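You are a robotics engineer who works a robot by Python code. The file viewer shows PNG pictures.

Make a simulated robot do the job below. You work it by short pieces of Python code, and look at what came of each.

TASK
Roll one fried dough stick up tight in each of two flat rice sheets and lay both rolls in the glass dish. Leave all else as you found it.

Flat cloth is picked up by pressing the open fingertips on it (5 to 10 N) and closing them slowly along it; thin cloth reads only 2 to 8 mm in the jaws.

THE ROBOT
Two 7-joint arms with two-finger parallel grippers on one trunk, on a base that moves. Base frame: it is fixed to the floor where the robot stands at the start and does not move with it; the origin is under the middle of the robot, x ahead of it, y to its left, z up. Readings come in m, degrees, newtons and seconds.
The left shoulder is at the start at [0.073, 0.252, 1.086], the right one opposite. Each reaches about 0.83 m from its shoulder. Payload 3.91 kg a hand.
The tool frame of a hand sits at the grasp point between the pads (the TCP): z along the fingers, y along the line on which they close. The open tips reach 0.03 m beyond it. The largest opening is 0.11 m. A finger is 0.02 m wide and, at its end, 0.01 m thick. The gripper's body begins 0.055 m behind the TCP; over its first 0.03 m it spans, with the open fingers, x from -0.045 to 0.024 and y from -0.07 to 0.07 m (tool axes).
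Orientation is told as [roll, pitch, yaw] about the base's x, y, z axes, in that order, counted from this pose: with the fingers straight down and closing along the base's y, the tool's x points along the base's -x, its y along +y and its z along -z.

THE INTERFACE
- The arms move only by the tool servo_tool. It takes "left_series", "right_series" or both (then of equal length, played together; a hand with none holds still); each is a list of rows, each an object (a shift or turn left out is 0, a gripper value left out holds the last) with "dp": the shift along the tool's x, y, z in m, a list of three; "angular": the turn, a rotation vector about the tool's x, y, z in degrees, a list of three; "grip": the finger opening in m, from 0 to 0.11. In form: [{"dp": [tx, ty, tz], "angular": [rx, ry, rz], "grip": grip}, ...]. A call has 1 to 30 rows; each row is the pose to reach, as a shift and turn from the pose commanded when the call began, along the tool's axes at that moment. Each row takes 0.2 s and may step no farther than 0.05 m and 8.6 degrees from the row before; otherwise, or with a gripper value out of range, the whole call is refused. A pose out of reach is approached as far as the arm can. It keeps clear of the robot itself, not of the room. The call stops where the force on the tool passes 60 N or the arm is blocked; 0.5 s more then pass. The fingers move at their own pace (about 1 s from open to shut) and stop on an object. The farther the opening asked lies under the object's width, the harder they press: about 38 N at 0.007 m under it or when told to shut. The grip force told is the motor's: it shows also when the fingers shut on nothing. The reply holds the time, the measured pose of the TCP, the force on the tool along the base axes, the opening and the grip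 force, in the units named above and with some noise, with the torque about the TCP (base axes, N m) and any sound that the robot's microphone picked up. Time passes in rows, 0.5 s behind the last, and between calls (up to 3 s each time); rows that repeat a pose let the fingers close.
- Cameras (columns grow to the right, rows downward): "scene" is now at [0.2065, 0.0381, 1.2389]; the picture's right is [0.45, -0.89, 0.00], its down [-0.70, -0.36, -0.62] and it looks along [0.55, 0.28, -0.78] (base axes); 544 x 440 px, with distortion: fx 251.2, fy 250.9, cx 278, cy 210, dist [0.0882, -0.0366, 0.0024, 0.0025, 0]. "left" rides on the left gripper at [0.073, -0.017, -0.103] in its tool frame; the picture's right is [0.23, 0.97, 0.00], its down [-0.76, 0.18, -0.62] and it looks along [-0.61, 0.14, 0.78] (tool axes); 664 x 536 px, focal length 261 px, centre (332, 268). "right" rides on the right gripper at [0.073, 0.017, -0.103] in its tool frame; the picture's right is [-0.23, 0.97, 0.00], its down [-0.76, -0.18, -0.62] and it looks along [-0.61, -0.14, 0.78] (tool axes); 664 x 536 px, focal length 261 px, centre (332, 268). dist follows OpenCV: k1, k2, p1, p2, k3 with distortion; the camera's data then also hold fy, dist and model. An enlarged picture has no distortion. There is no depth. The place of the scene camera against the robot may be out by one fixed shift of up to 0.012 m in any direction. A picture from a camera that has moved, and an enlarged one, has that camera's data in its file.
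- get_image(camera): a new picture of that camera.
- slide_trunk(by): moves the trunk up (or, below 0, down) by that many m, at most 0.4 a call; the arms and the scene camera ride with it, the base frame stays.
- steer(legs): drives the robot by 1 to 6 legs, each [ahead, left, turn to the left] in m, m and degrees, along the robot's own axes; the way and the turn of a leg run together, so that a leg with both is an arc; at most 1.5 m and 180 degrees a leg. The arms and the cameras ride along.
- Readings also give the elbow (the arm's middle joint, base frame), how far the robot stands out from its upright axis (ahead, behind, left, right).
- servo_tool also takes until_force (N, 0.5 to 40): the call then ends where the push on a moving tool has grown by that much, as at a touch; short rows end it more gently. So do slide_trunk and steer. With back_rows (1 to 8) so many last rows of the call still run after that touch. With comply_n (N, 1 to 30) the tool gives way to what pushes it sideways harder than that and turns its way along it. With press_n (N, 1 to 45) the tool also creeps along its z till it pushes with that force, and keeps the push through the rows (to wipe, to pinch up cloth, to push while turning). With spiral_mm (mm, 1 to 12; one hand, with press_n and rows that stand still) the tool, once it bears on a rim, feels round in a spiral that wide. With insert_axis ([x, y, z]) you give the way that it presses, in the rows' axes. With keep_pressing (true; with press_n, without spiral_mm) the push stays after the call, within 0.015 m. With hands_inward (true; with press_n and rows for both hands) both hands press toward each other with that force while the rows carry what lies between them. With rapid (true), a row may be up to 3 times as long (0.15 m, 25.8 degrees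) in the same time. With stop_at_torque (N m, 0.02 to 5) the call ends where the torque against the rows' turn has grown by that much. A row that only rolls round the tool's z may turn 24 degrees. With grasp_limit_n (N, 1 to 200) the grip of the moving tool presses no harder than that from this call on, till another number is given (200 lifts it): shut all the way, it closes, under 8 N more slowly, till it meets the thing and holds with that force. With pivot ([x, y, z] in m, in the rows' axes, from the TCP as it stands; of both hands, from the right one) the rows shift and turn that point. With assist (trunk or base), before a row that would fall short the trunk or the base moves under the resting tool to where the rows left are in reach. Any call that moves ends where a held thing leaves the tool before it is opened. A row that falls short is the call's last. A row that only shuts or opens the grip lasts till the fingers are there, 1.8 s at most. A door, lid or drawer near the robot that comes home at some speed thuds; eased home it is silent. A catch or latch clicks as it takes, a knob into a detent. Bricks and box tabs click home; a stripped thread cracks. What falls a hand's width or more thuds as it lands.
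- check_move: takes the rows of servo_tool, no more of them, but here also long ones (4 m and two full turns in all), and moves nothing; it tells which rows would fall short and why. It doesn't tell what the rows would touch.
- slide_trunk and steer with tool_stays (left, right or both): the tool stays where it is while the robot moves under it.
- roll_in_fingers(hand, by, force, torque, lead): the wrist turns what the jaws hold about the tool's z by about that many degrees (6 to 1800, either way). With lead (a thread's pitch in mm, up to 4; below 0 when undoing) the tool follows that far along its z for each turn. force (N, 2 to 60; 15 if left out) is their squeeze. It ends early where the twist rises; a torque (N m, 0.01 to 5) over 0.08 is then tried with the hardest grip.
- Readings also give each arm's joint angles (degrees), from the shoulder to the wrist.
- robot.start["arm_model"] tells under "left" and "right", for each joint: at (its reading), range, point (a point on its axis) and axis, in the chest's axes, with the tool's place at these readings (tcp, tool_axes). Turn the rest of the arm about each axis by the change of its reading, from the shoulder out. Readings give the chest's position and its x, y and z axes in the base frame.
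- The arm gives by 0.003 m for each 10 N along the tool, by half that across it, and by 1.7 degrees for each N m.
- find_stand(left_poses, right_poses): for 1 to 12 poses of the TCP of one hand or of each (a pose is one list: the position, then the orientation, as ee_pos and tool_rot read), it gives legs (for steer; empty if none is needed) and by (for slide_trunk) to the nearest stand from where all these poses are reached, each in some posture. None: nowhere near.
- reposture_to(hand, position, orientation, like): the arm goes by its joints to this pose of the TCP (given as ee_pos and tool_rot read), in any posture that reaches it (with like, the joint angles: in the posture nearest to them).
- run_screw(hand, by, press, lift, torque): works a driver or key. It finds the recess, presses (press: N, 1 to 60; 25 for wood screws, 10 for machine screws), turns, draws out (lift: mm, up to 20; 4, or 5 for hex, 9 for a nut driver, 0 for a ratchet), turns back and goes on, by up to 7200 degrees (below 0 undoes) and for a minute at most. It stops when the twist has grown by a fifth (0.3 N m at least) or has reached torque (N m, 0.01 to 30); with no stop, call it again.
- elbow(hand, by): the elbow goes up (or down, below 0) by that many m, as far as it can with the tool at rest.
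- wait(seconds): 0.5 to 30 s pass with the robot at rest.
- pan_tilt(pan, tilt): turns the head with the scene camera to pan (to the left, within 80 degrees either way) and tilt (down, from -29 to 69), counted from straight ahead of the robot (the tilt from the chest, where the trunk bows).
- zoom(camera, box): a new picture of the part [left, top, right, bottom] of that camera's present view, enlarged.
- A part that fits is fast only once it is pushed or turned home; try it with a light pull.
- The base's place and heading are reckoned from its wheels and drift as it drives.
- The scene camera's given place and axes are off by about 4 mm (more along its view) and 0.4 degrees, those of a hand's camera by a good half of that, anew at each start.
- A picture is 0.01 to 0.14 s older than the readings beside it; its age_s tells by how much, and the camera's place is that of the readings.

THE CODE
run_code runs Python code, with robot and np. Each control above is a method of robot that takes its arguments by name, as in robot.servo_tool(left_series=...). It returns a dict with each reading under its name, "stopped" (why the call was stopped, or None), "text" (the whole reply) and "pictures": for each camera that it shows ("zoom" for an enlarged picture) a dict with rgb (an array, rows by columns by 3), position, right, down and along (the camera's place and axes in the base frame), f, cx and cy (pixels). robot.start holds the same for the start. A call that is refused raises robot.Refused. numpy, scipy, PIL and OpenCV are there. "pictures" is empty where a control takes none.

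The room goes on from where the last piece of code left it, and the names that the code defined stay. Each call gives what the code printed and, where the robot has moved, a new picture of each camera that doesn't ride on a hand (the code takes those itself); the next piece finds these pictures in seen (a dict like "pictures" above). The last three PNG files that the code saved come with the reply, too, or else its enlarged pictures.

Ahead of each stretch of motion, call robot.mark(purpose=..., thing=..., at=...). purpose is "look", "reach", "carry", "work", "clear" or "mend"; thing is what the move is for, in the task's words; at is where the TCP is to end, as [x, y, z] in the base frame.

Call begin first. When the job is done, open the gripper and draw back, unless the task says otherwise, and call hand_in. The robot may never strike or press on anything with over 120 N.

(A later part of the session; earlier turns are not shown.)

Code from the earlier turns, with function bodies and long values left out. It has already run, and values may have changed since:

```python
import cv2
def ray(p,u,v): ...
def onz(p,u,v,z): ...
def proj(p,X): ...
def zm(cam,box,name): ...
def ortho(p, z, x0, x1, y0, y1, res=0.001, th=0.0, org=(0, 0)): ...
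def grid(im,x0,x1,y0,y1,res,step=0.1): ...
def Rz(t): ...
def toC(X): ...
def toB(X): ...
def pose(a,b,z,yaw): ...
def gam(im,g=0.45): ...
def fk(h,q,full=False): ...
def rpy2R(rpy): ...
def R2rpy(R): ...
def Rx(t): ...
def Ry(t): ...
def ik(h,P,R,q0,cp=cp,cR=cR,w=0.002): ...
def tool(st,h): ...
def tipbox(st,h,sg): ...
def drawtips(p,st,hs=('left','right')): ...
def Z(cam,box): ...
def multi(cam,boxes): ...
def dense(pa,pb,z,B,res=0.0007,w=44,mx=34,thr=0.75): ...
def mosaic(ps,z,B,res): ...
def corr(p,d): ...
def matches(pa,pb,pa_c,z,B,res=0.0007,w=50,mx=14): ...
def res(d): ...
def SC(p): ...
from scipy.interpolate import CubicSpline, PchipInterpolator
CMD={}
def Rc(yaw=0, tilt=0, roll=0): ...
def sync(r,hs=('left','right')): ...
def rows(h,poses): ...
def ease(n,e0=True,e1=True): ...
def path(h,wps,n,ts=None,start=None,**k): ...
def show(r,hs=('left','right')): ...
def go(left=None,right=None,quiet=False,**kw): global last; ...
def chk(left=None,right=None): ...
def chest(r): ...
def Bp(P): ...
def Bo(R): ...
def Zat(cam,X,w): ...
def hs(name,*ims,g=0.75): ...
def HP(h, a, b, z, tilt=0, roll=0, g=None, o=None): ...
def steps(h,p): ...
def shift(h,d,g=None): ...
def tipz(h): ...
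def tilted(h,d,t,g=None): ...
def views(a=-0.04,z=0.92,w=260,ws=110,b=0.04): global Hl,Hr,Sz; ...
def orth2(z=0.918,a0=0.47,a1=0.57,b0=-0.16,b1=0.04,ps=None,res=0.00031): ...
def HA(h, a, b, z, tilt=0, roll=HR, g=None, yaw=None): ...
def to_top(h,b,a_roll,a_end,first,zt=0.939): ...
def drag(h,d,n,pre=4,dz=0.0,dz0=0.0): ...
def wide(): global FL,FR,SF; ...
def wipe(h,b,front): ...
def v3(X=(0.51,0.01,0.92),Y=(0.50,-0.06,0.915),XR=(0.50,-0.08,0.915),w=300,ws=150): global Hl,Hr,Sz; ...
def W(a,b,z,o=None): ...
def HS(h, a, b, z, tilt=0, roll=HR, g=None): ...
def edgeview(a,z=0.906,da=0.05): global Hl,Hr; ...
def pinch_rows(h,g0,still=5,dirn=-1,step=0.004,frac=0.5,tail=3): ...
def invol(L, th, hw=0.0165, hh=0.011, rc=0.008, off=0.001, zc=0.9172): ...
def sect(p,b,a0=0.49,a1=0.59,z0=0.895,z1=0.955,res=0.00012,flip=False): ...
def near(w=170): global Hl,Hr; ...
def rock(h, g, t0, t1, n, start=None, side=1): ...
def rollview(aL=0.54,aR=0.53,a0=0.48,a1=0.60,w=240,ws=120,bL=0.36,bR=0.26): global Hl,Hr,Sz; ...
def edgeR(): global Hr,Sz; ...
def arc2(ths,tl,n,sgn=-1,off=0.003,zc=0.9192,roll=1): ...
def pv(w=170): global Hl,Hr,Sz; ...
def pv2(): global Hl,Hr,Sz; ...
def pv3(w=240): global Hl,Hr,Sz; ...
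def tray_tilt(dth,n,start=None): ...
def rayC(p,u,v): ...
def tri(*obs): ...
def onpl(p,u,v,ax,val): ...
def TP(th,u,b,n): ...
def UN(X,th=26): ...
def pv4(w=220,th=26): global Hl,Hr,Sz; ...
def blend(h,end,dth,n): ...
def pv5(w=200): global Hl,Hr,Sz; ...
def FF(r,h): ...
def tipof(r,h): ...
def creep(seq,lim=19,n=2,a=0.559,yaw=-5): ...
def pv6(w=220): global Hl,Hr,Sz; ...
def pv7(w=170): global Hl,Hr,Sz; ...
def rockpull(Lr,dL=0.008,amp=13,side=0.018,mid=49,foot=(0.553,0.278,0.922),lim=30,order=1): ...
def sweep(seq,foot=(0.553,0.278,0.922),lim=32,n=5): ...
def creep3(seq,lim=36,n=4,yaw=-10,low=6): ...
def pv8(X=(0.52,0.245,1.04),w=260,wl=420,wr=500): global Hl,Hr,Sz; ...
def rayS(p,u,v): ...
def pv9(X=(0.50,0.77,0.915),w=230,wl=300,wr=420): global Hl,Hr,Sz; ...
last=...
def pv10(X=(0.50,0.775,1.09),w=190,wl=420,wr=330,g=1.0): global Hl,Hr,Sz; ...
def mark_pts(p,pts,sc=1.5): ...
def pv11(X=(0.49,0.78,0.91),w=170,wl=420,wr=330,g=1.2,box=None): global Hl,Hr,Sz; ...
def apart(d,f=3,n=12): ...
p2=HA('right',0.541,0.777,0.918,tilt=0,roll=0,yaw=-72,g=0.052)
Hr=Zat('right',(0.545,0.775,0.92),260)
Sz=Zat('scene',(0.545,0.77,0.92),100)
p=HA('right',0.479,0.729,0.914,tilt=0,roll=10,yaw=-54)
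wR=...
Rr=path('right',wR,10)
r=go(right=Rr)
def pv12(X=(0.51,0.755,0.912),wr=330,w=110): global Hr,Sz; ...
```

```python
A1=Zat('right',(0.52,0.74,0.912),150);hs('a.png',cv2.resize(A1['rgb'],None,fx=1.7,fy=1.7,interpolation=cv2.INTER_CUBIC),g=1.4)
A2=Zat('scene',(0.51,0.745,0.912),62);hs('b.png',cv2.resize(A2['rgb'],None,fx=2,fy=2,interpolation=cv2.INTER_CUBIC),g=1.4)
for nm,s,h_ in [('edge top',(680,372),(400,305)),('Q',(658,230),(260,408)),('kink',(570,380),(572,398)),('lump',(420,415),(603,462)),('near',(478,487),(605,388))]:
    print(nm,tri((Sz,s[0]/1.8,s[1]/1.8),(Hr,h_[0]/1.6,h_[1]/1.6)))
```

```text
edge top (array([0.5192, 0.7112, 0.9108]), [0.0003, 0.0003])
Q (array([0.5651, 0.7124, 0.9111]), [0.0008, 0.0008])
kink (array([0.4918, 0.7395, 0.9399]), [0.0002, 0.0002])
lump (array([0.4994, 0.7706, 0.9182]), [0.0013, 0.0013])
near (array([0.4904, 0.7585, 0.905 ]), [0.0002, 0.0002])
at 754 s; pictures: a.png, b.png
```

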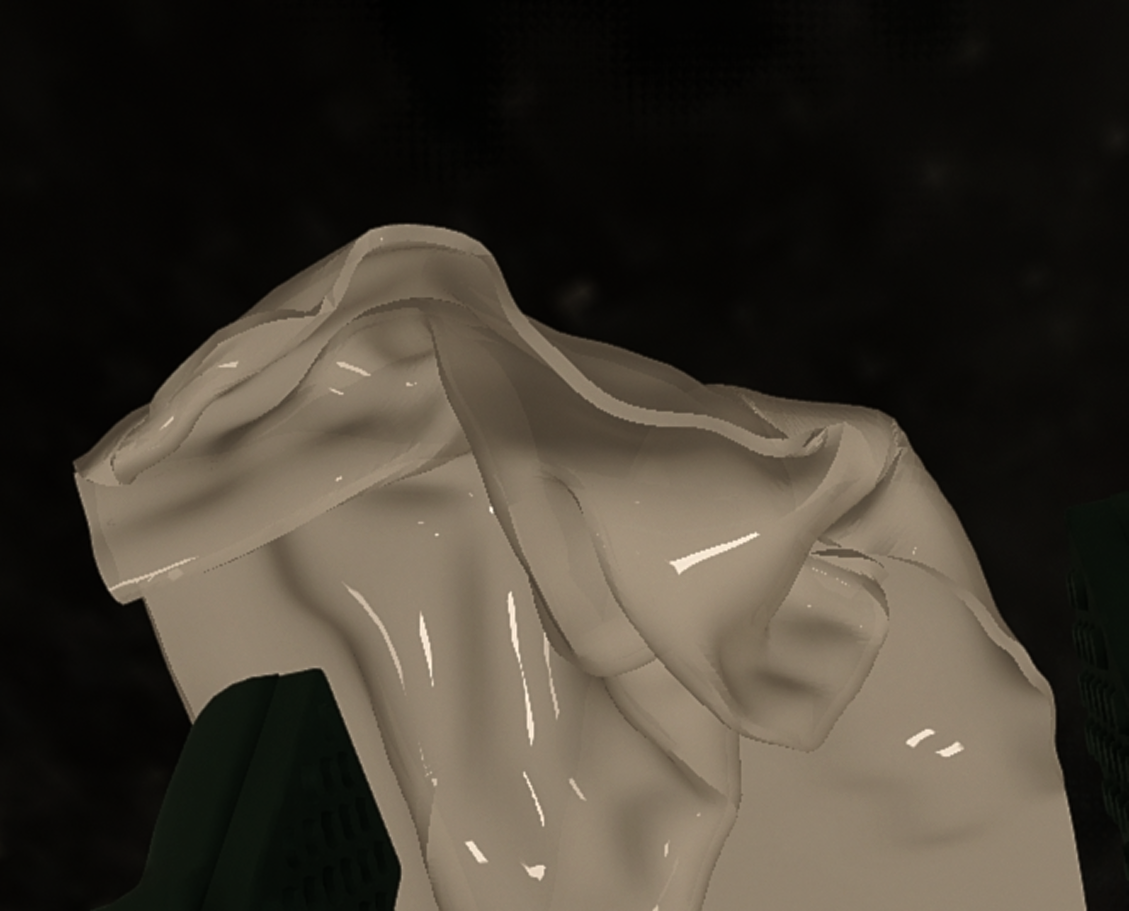

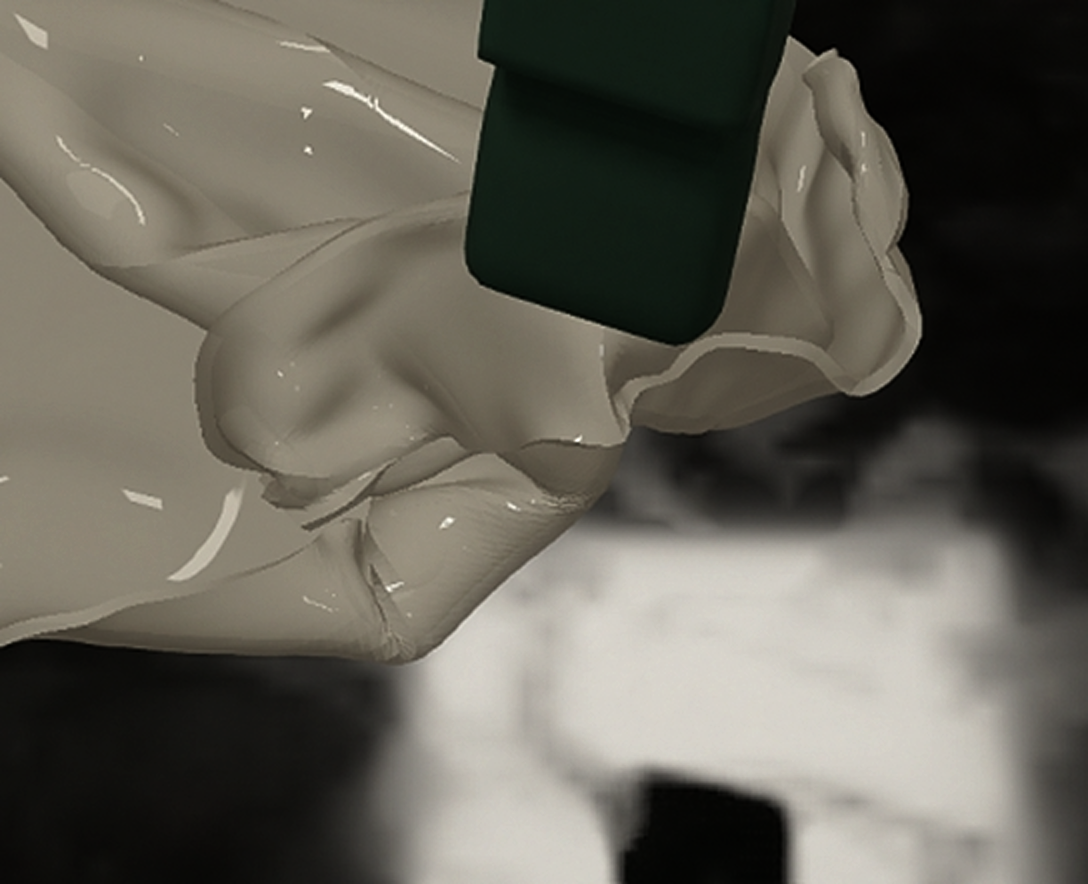

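```python
def tri_curve(pA,cA,sA,pB,cB,sB):
    cB=np.array(cB,float);t=np.linspace(0,len(cB)-1,200);cb=np.c_[np.interp(t,range(len(cB)),cB[:,0]),np.interp(t,range(len(cB)),cB[:,1])]
    for u,v in cA:
        res=[tri((pA,u/sA,v/sA),(pB,x/sB,y/sB)) for x,y in cb];k=int(np.argmin([e[1][0] for e in res]));print((u,v),np.round(cb[k]),np.round(res[k][0],4),res[k][1])
tri_curve(A1,[(790,445),(700,420),(620,410),(560,360),(500,275),(430,232),(370,238)],1.7,A2,[(618,425),(630,392),(670,372),(700,345),(760,340),(815,355),(850,390),(890,375),(915,340),(905,290)],2)
```

```text
(790, 445) [623. 410.] [0.4938 0.7394 0.9378] [0.0, 0.0]
(700, 420) [713. 344.] [0.4985 0.7311 0.9415] [0.0, 0.0]
(620, 410) [715. 344.] [0.5064 0.7298 0.9327] [0.0, 0.0]
(560, 360) [774. 344.] [0.5091 0.7239 0.9295] [0.0, 0.0]
(500, 275) [841. 381.] [0.5112 0.7167 0.9217] [0.0, 0.0]
(430, 232) [890. 375.] [0.5156 0.711  0.9175] [0.0001, 0.0001]
(370, 238) [876. 380.] [0.5241 0.7108 0.9071] [0.0, 0.0]
at 754 s; pictures: none, as the robot has not moved
```

```python
p1=HA('right',0.502,0.727,0.956,tilt=0,roll=0,yaw=42,g=0.024)
p2=HA('right',0.502,0.727,0.922,tilt=0,roll=0,yaw=42,g=0.024)
Rr=path('right',[p1,p2],16,ts=[0,10,16]);print(steps('right',Rr));chk(right=Rr)
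robot.mark(purpose='mend',thing='edge of the rice sheet',at=Bp(Rr[-1][0]))
r=go(right=Rr+[(p2[0],p2[1],g) for g in (0.014,0.005,0.0,0.0,0.0)],grasp_limit_n=15)
if r['right_finger_gap']>0.0005:
    Rr=path('right',[HA('right',0.47,0.705,0.94,tilt=-8,roll=5,yaw=42),HA('right',0.425,0.682,0.935,tilt=-15,roll=8,yaw=42)],18);chk(right=Rr)
    r=go(right=Rr,until_force=2.5)
    print('dist',np.linalg.norm(tipof(r,'left')-tipof(r,'right')))
pv11(X=(0.53,0.775,0.91),w=200,wl=420,wr=520)
```

```text
(np.float64(0.007627115385119065), np.float64(11.290538136959281))
every row is in reach
Traceback (most recent call last):
  File "code237", line 5, in <module>
    r=go(right=Rr+[(p2[0],p2[1],g) for g in (0.014,0.005,0.0,0.0,0.0)],grasp_limit_n=15)
  File "code18", line 42, in go
    r=robot.servo_tool(**a,**kw);last=r
Refused: row 4 steps farther than a row can; nothing moved
at 754 s; pictures: scene
```

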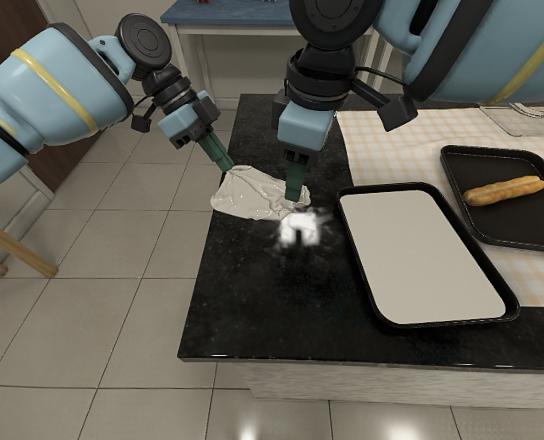

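```python
Rr=path('right',[p1,p2],21,ts=[0,15,21]);print(steps('right',Rr))
r=go(right=Rr+[(p2[0],p2[1],g) for g in (0.014,0.005,0.0,0.0,0.0)],grasp_limit_n=15)
if r['right_finger_gap']>0.0005:
    Rr=path('right',[HA('right',0.47,0.705,0.94,tilt=-8,roll=5,yaw=42),HA('right',0.425,0.682,0.935,tilt=-15,roll=8,yaw=42)],18);chk(right=Rr)
    r=go(right=Rr,until_force=2.5)
    print('dist',np.linalg.norm(tipof(r,'left')-tipof(r,'right')))
pv11(X=(0.53,0.775,0.91),w=200,wl=420,wr=520)
```

```text
(np.float64(0.007037007619131841), np.float64(8.10561961152583))
t 759.8 stopped: None ["right joints allow a turn about the tool's z of: [230.0, -110.0]", 'stops so far: 1, the hardest at 82 N']
  right P [0.5033 0.7266 0.9533] tip [0.5032 0.7265 0.9233] z [-0.0052 -0.0047 -1.    ] F [ 0.4  0.1 -0.1] T [0.   0.03 0.  ] gap 0.0029 16.9 q [125.  20. -88.  94.  95. -94. -57.]
every row is in reach
t 763.1 stopped: stopped in row 11 (right hand): the force on the tool changed by as much as was asked; the commanded pose now lies on the row's line, as far along as the tool got ["right joints allow a turn about the tool's z of: [220.0, -110.0]", 'stops so far: 1, the hardest at 82 N', "stopped in row 11 (right hand): the force on the tool changed by as much as was asked; the commanded pose now lies on the row's line, as far along as the tool got"]
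  right P [0.4639 0.6961 0.9704] tip [0.4654 0.7015 0.9409] z [ 0.0507  0.1806 -0.9823] F [ 0.5  2.  -1. ] T [ 0.03 -0.03  0.  ] gap 0.0028 16.6 q [123.  33. -83. 112.  95. -86. -53.]
dist 0.21771113889739316
at 763 s; pictures: scene, a.png, b.png, o.png
```

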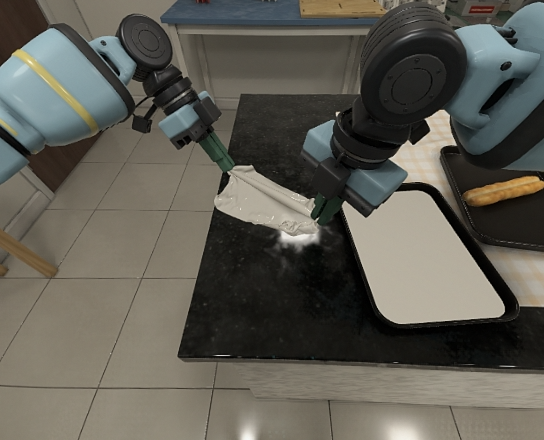

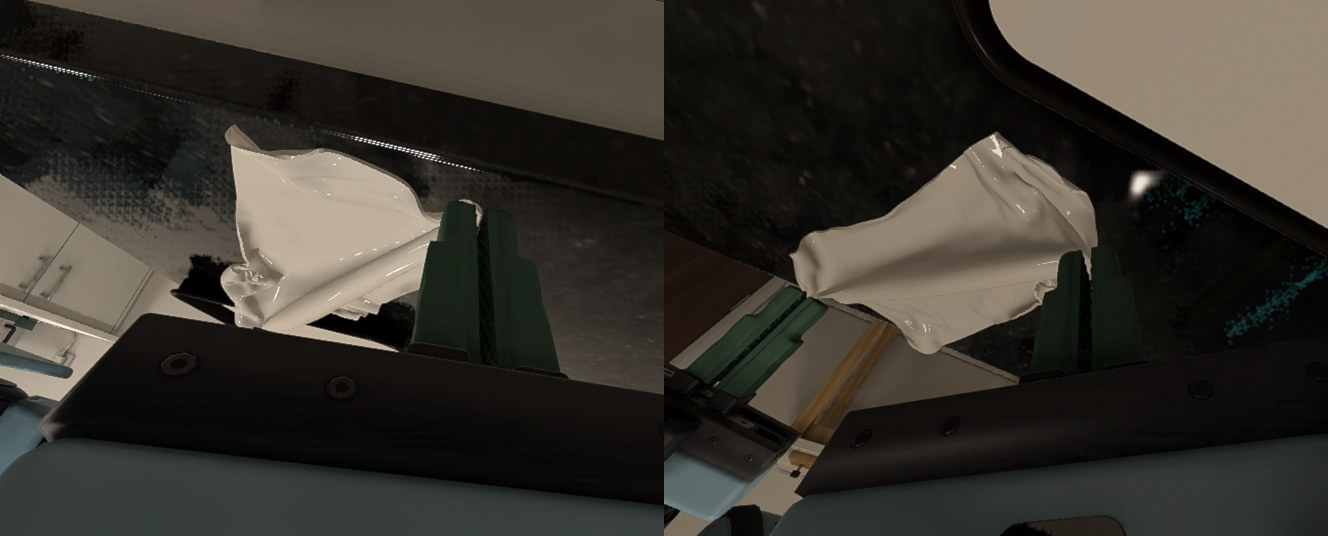

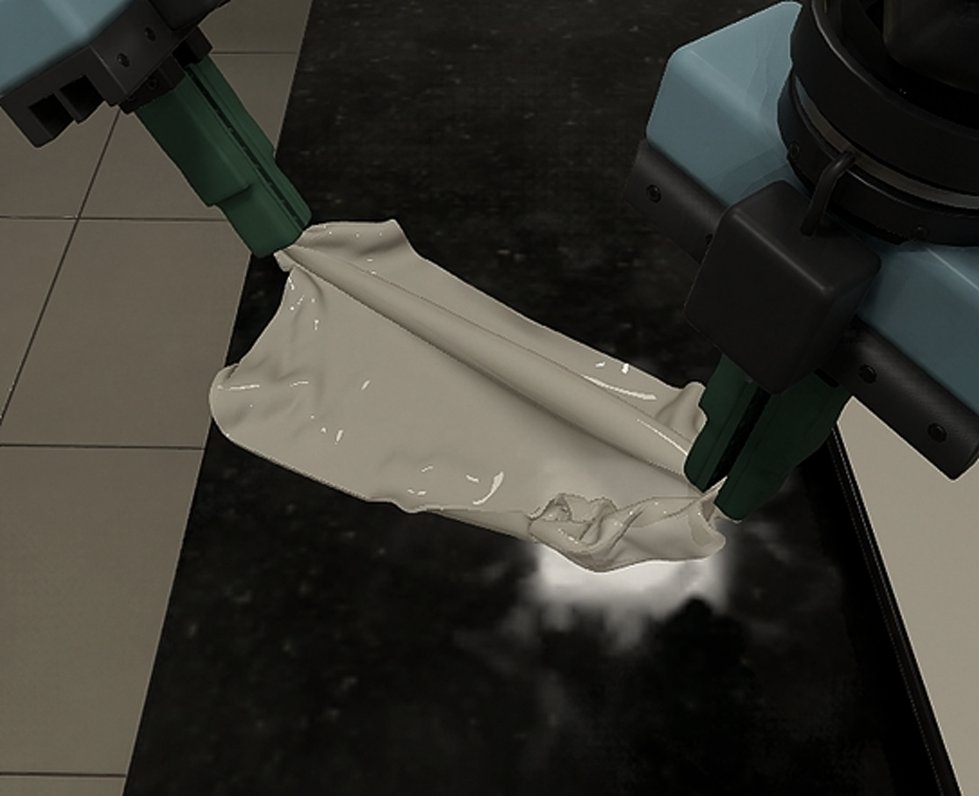

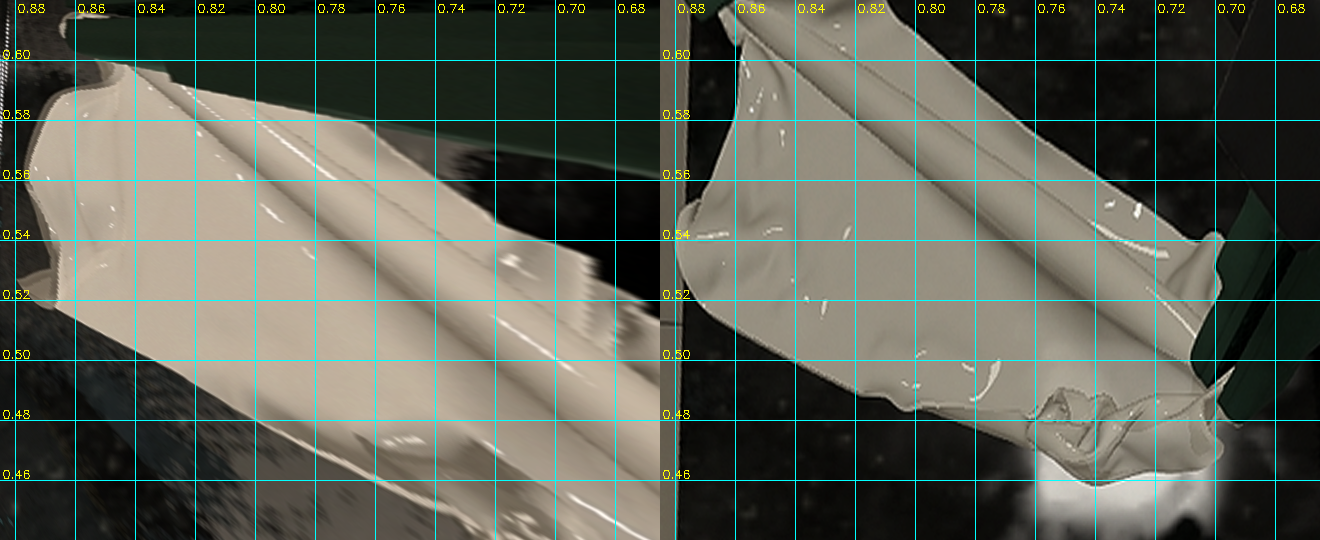

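```python
def pair_path(keys,n,ts=None):
    # keys: (centre a, centre b, z, direction angle from left to right tip, length, left(tilt,roll,yaw), right(tilt,roll,yaw))
    V=np.array([np.r_[k[0],k[1],k[2],k[3],k[4],k[5],k[6],k[7]] for k in keys],float)
    X=PchipInterpolator(np.array(ts or range(len(keys)),float)/(ts[-1] if ts else len(keys)-1),V)(ease(n));L=[];Rr=[]
    for x in X:
        u=np.array([np.cos(np.radians(x[4])),np.sin(np.radians(x[4]))])*x[5]/2
        L.append(HA('left',x[0]-u[0],x[1]-u[1],x[2],tilt=x[6],roll=x[7],yaw=x[8]));Rr.append(HA('right',x[0]+u[0],x[1]+u[1],x[3],tilt=x[9],roll=x[10],yaw=x[11]))
    return L,Rr
sync(last);tl,tr=tipof(last,'left'),tipof(last,'right');d=tr-tl;print(tl,tr,np.degrees(np.arctan2(d[1],d[0]))%360,np.hypot(*d[:2]))
c=(tl+tr)/2
keys=[(c[0],c[1],tl[2],tr[2],np.degrees(np.arctan2(d[1],d[0]))%360,np.hypot(*d[:2]),(8,32,-12),(-8,6,42)),
 (0.53,0.80,0.955,0.96,205,0.213,(0,20,-28),(-10,5,22)),
 (0.51,0.79,0.95,0.95,172,0.213,(-8,10,-50),(-12,4,-5)),
 (0.505,0.742,0.911,0.916,169,0.212,(-8,8,-52),(-12,4,-8))]
L,Rr=pair_path(keys,26);print(steps('left',L),steps('right',Rr));chk(left=L,right=Rr)
print(L[-1][0],Rr[-1][0])
```

```text
[0.6137 0.8585 0.9134] [0.4654 0.7015 0.9409] 226.63229092170826 0.21596733549312502
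(np.float64(0.014677378160976936), np.float64(5.02751802970739)) (np.float64(0.01348349096579824), np.float64(5.4439400604362485))
every row is in reach
[0.6098 0.7276 0.9404] [0.3945 0.761  0.9453]
at 763 s; pictures: scene
```

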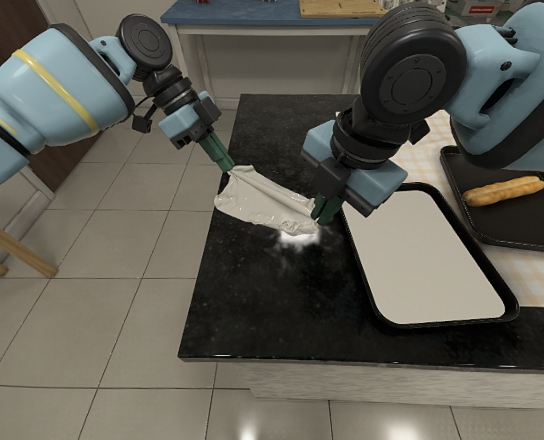

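```python
robot.mark(purpose='mend',thing='rice sheet, to spread it again',at=Bp(L[-1][0]))
r=go(left=L,right=Rr)
pv11(X=(0.50,0.77,0.91),w=240,wl=600,wr=600,box=(0.36,0.66,0.64,0.90))
```

```text
t 768.6 stopped: None ["left joints allow a turn about the tool's z of: [80.0, -260.0]", "right joints allow a turn about the tool's z of: [150.0, -190.0]", 'stops so far: 1, the hardest at 82 N']
  left P [0.6096 0.7304 0.9403] tip [0.6089 0.7246 0.9109] z [-0.0256 -0.193  -0.9809] F [-1.4 -0.2  0.9] T [0.03 0.1  0.03] gap 0.0021 15.7 q [120.  -1. -81.  52.  92. -89. -89.]
  right P [0.3951 0.759  0.945 ] tip [0.4017 0.7603 0.9158] z [ 0.2198  0.0413 -0.9747] F [ 1.9 -0.4  0.6] T [ 0.01 -0.04  0.02] gap 0.0027 16.3 q [128.  18. -91. 122.  85. -88.  21.]
at 769 s; pictures: scene, a.png, b.png, o.png
```

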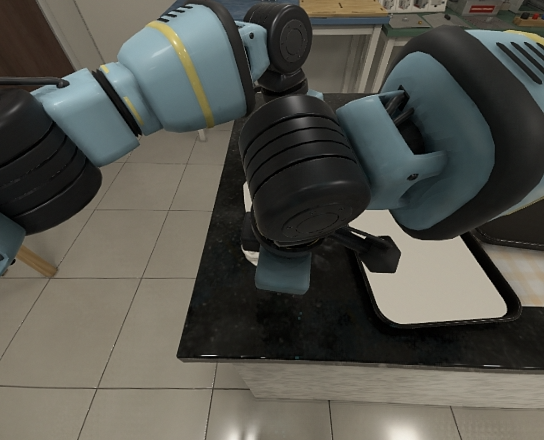

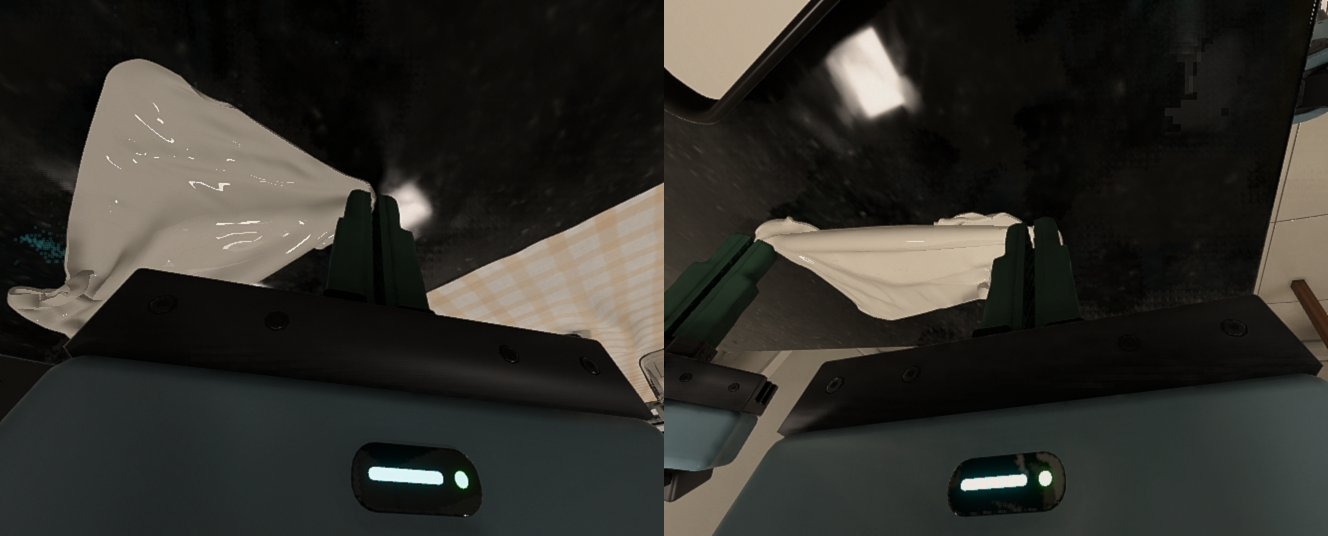

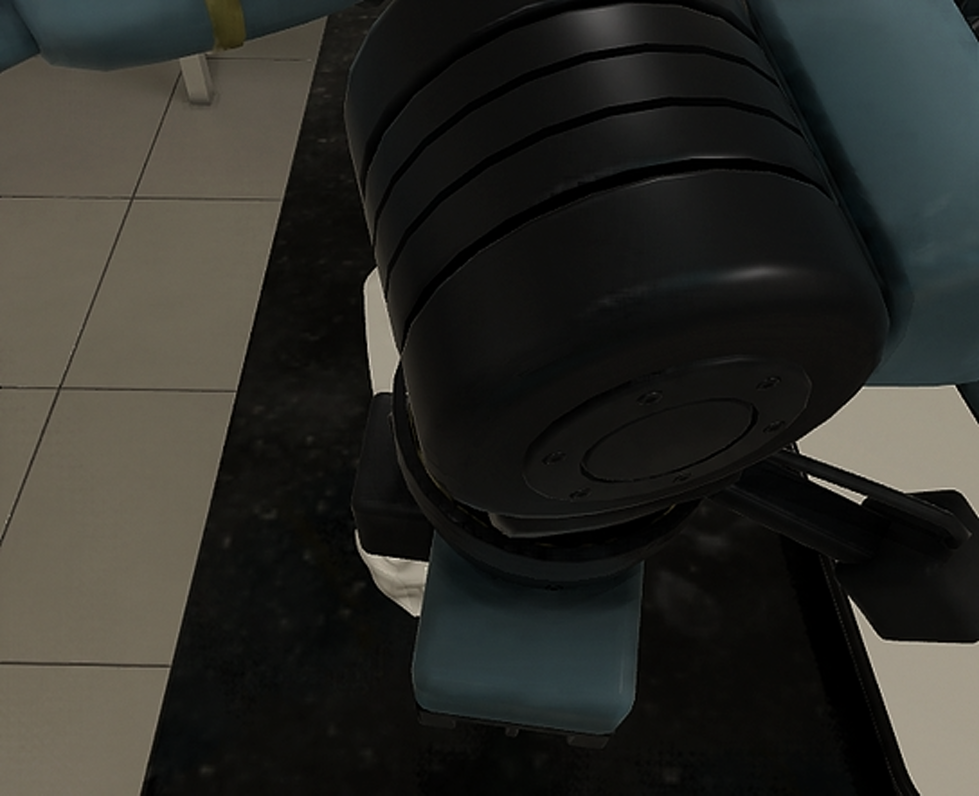

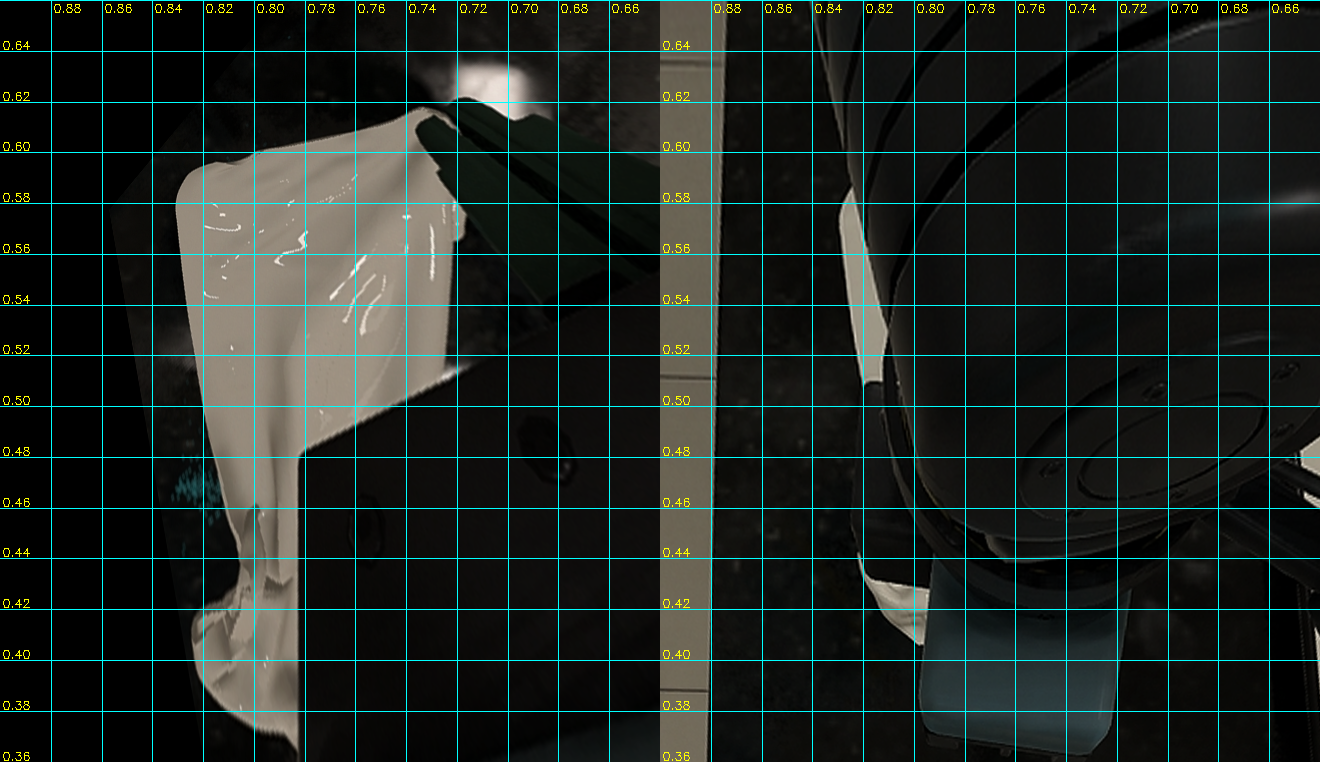

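```python
import inspect
pv11(X=(0.50,0.77,0.905),w=200,wl=500,wr=500,box=(0.37,0.65,0.63,0.91))
show(last)
```

```text
t 768.6 stopped: None ["left joints allow a turn about the tool's z of: [80.0, -260.0]", "right joints allow a turn about the tool's z of: [150.0, -190.0]", 'stops so far: 1, the hardest at 82 N']
  left P [0.6096 0.7304 0.9403] tip [0.6089 0.7246 0.9109] z [-0.0256 -0.193  -0.9809] F [-1.4 -0.2  0.9] T [0.03 0.1  0.03] gap 0.0021 15.7 q [120.  -1. -81.  52.  92. -89. -89.]
  right P [0.3951 0.759  0.945 ] tip [0.4017 0.7603 0.9158] z [ 0.2198  0.0413 -0.9747] F [ 1.9 -0.4  0.6] T [ 0.01 -0.04  0.02] gap 0.0027 16.3 q [128.  18. -91. 122.  85. -88.  21.]
at 769 s; pictures: a.png, b.png, o.png
```

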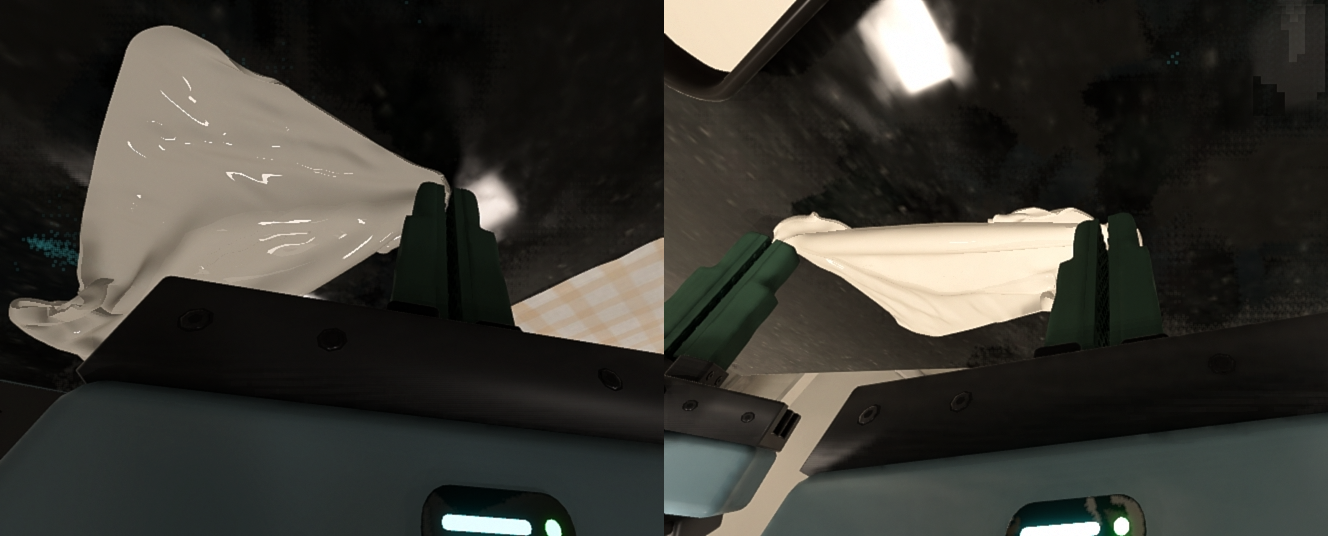

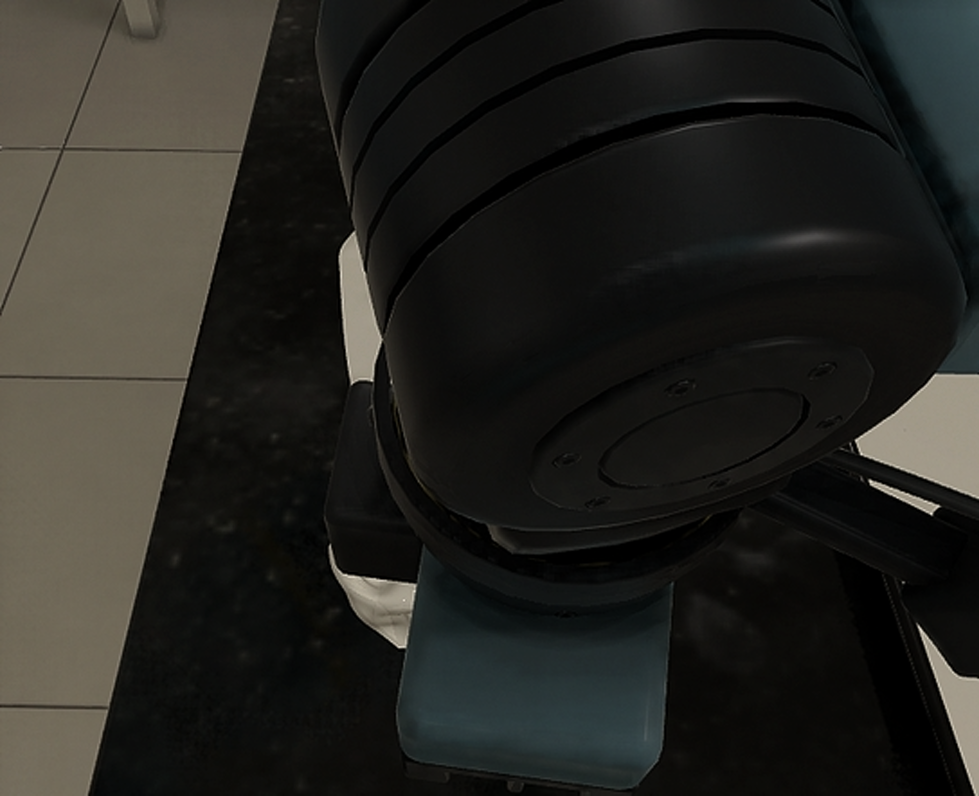

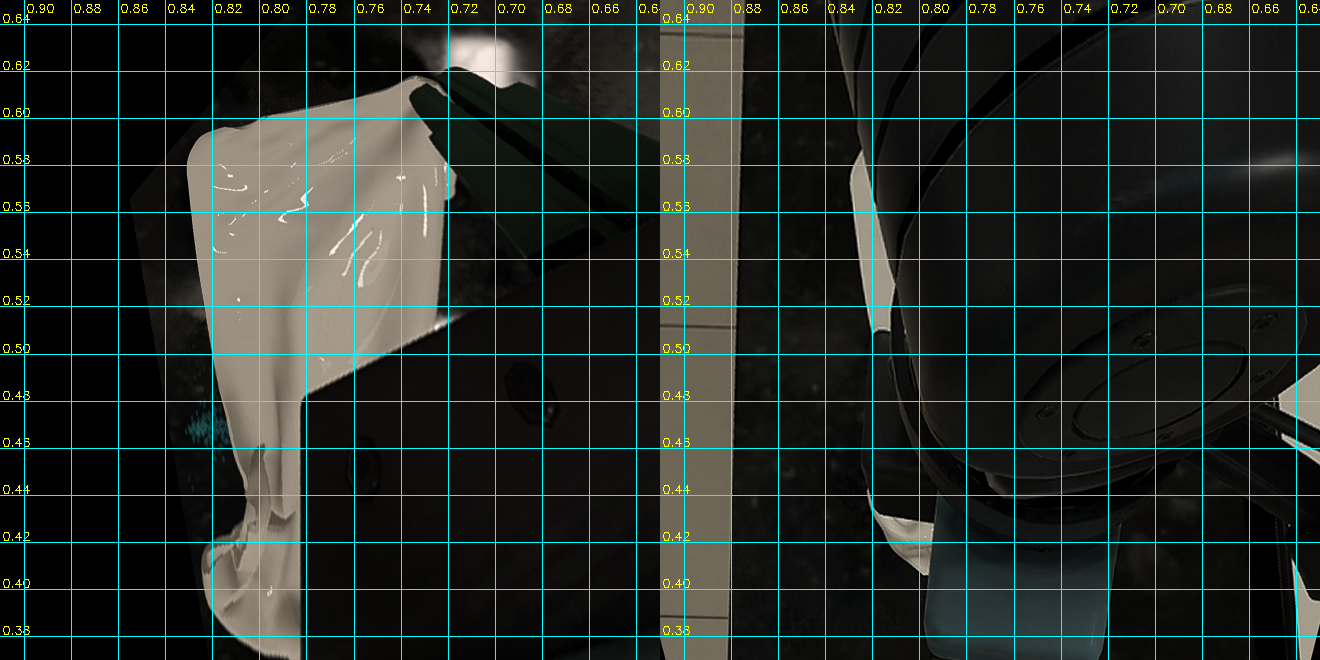

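```python
robot.mark(purpose='mend',thing='rice sheet',at=Bp((0.44,0.83,0.985)))
l0=HA('left',0.609,0.7246,0.909,tilt=-8,roll=8,yaw=-52,g=0.022)
L=path('left',[l0],4)
L+=path('left',[HA('left',0.607,0.728,0.94,tilt=-8,roll=8,yaw=-50,g=0.024),HA('left',0.54,0.81,0.965,tilt=-4,roll=12,yaw=-25,g=0.03),HA('left',0.44,0.835,0.955,tilt=0,roll=14,yaw=0,g=0.036)],20,start=l0)
Rr=[CMD['right'][:2]+(None,)]*6+path('right',[HA('right',0.402,0.760,0.910,tilt=-8,roll=16,yaw=-8)],18)
print(steps('left',L),steps('right',Rr));chk(left=L,right=Rr)
r=go(left=L,right=Rr)
pv11(X=(0.47,0.78,0.905),w=200,wl=400,wr=400,box=(0.36,0.64,0.63,0.91))
```

```text
(np.float64(0.021461761250266335), np.float64(4.775867578869576)) (np.float64(0.000858417932210703), np.float64(0.968769134473382))
every row is in reach
t 773.7 stopped: None ["left joints allow a turn about the tool's z of: [160.0, -180.0]", "right joints allow a turn about the tool's z of: [160.0, -190.0]", 'stops so far: 1, the hardest at 82 N']
  left P [0.439  0.8431 0.9843] tip [0.4389 0.8357 0.9552] z [-0.0009 -0.2436 -0.9699] F [0.4 0.6 0.1] T [ 0.01 -0.01  0.01] gap 0.036 0.1 q [122.  33. -78. 114.  98. -87.  -8.]
  right P [0.3969 0.7527 0.9406] tip [0.4021 0.7604 0.9121] z [ 0.1718  0.2564 -0.9512] F [0.2 0.3 0.8] T [0.01 0.02 0.05] gap 0.0026 15.8 q [123.  28. -88. 127.  82. -78.  17.]
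at 774 s; pictures: scene, a.png, b.png, o.png
```

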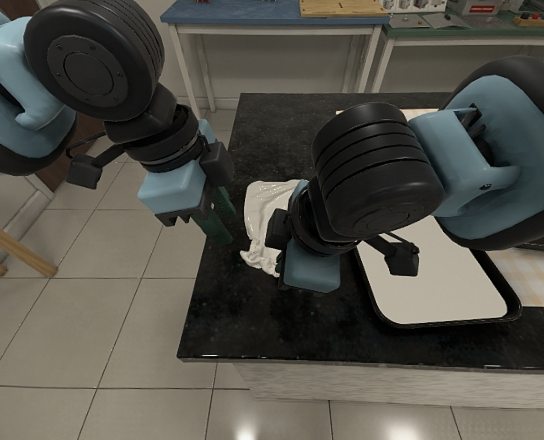

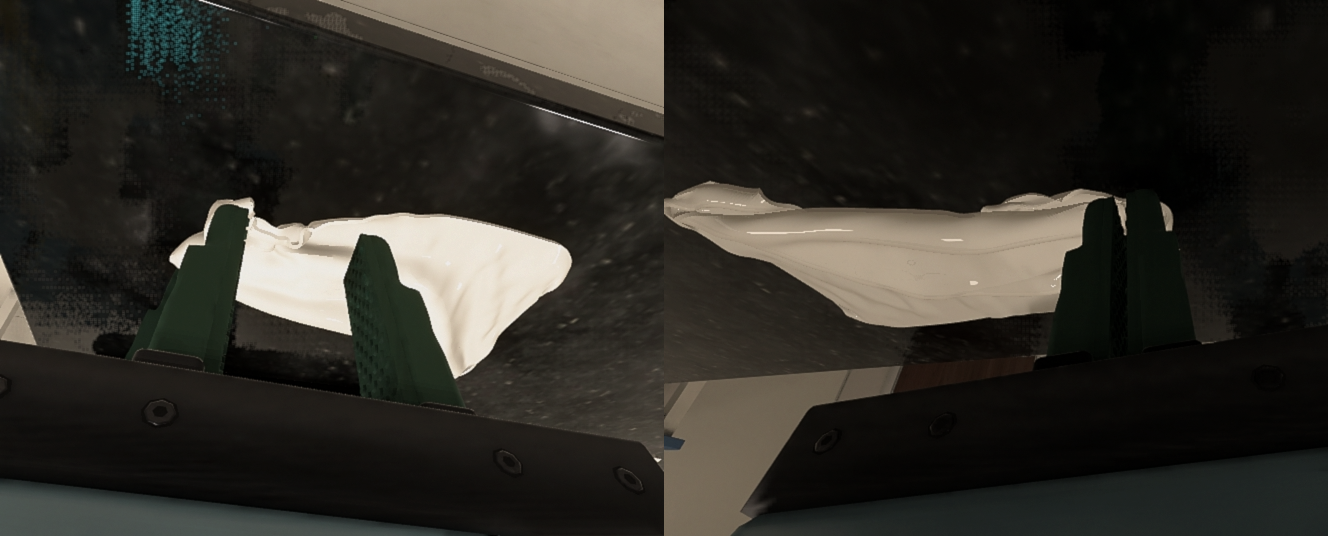

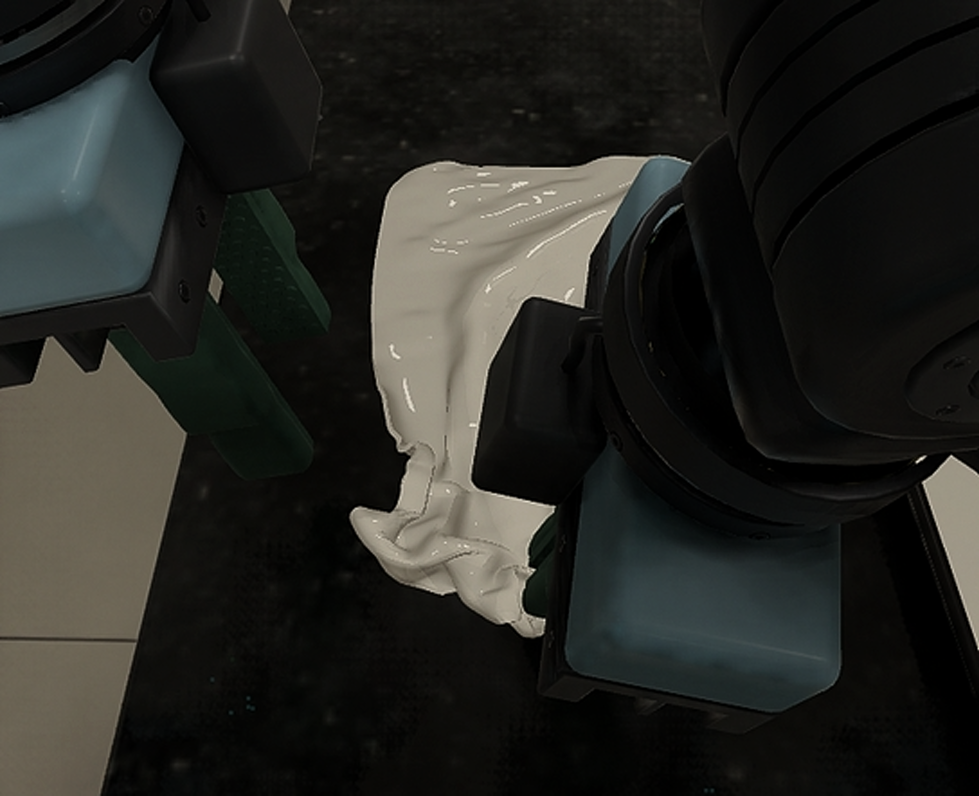

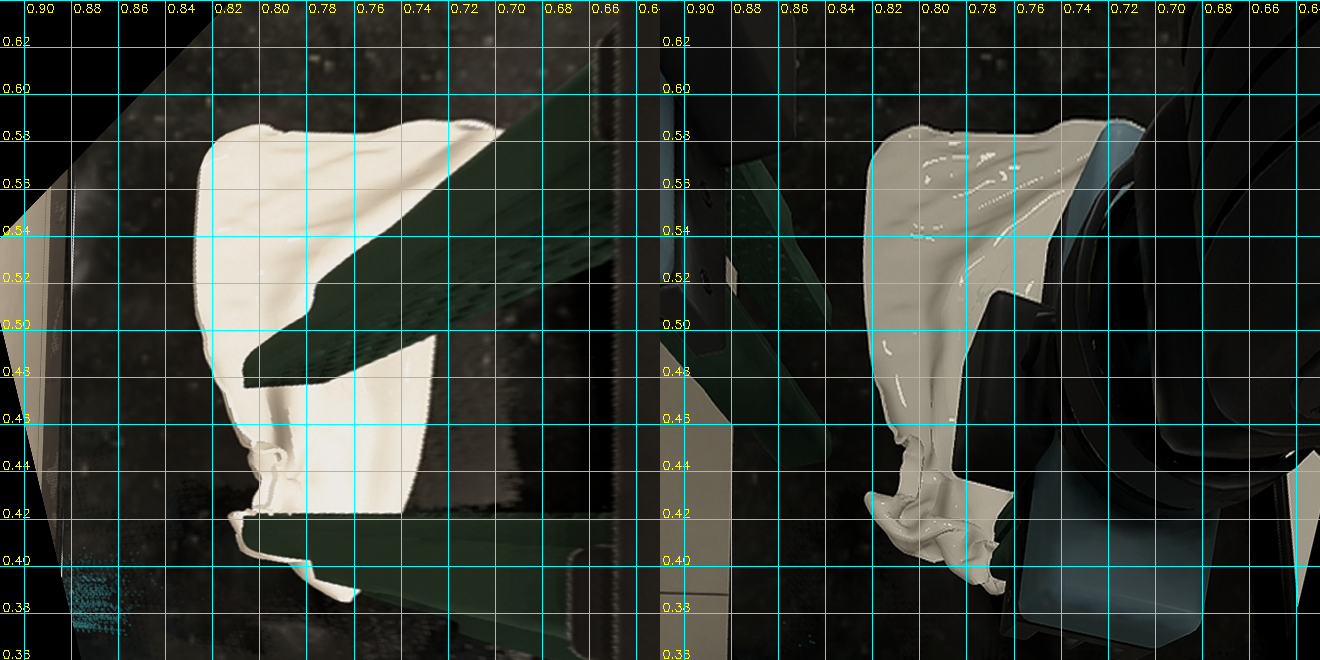

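```python
X=(0.42,0.80,0.91)
Sz=Zat('scene',X,80);Hl=Zat('left',X,130)
hs('b.png',cv2.resize(Sz['rgb'],None,fx=1.8,fy=1.8,interpolation=cv2.INTER_CUBIC),g=1.5)
hs('a.png',cv2.resize(Hl['rgb'],None,fx=1.5,fy=1.5,interpolation=cv2.INTER_CUBIC),g=3)
print(Sz['rgb'].shape,Hl['rgb'].shape); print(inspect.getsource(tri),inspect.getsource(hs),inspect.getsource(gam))
```

```text
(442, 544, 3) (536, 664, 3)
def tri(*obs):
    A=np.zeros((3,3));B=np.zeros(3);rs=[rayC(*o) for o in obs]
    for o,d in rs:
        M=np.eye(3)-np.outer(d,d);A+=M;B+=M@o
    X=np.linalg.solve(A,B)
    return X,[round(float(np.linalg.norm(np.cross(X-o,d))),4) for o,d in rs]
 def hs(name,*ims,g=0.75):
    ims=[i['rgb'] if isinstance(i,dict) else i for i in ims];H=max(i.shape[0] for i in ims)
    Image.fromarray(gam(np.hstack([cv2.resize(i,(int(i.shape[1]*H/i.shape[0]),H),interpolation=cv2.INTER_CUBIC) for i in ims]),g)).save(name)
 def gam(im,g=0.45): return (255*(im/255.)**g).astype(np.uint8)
at 774 s; pictures: b.png, a.png
```

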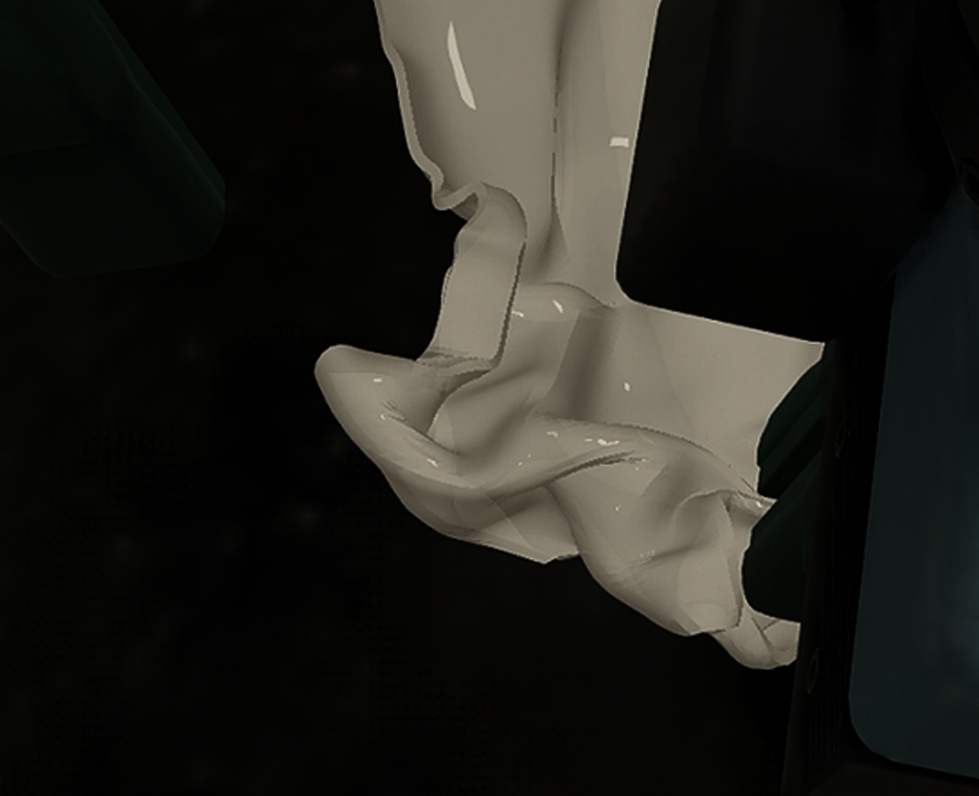

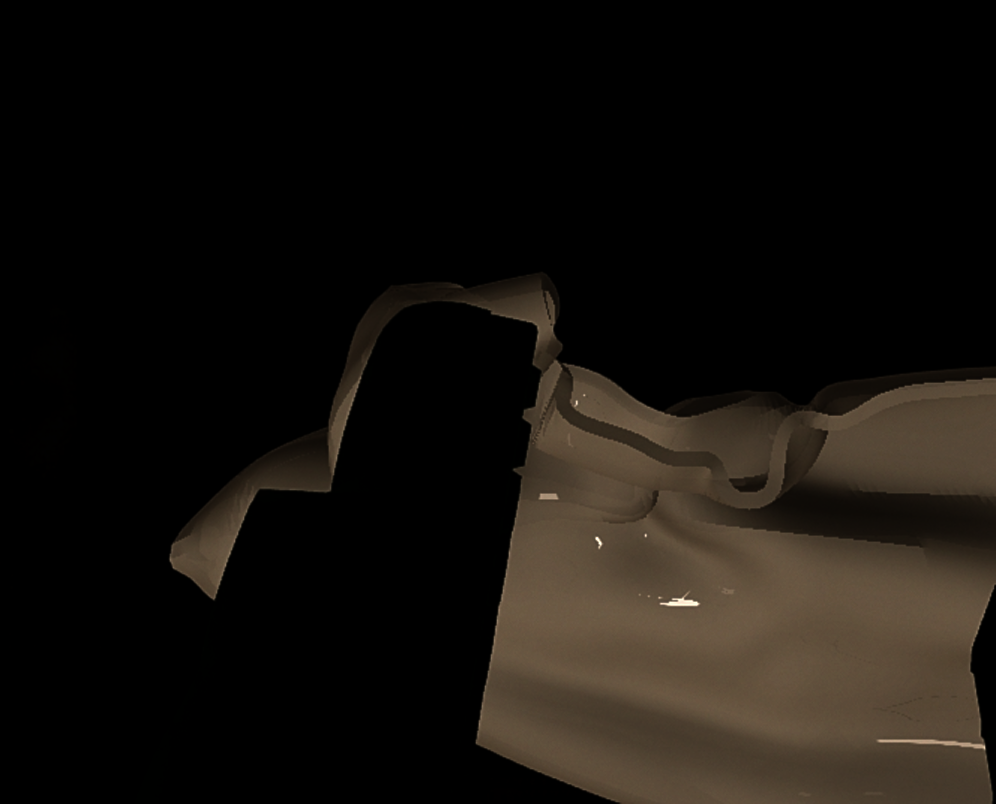

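```python
print(tri((Sz,325/1.8,358/1.8),(Hl,545/1.5,280/1.5)))
print(tri((Sz,440/1.8,200/1.8),(Hl,800/1.5,415/1.5)))
print(tri((Sz,485/1.8,187/1.8),(Hl,750/1.5,500/1.5)))
for z in (0.903,0.91,0.915): print(z,onpl(Sz,325/1.8,358/1.8,2,z),onpl(Sz,420/1.8,520/1.8,2,z),onpl(Sz,430/1.8,360/1.8,2,z))
```

```text
(array([0.4224, 0.8207, 0.9161]), [0.0007, 0.0007])
(array([0.4486, 0.8084, 0.9119]), [0.0001, 0.0001])
(array([0.4455, 0.8022, 0.9189]), [0.0002, 0.0002])
0.903 [0.4309 0.8225 0.903 ] [0.4083 0.8091 0.903 ] [0.4305 0.8093 0.903 ]
0.91 [0.4267 0.8214 0.91  ] [0.4046 0.8082 0.91  ] [0.4263 0.8085 0.91  ]
0.915 [0.4238 0.8206 0.915 ] [0.402  0.8076 0.915 ] [0.4234 0.8078 0.915 ]
at 774 s; pictures: none, as the robot has not moved
```

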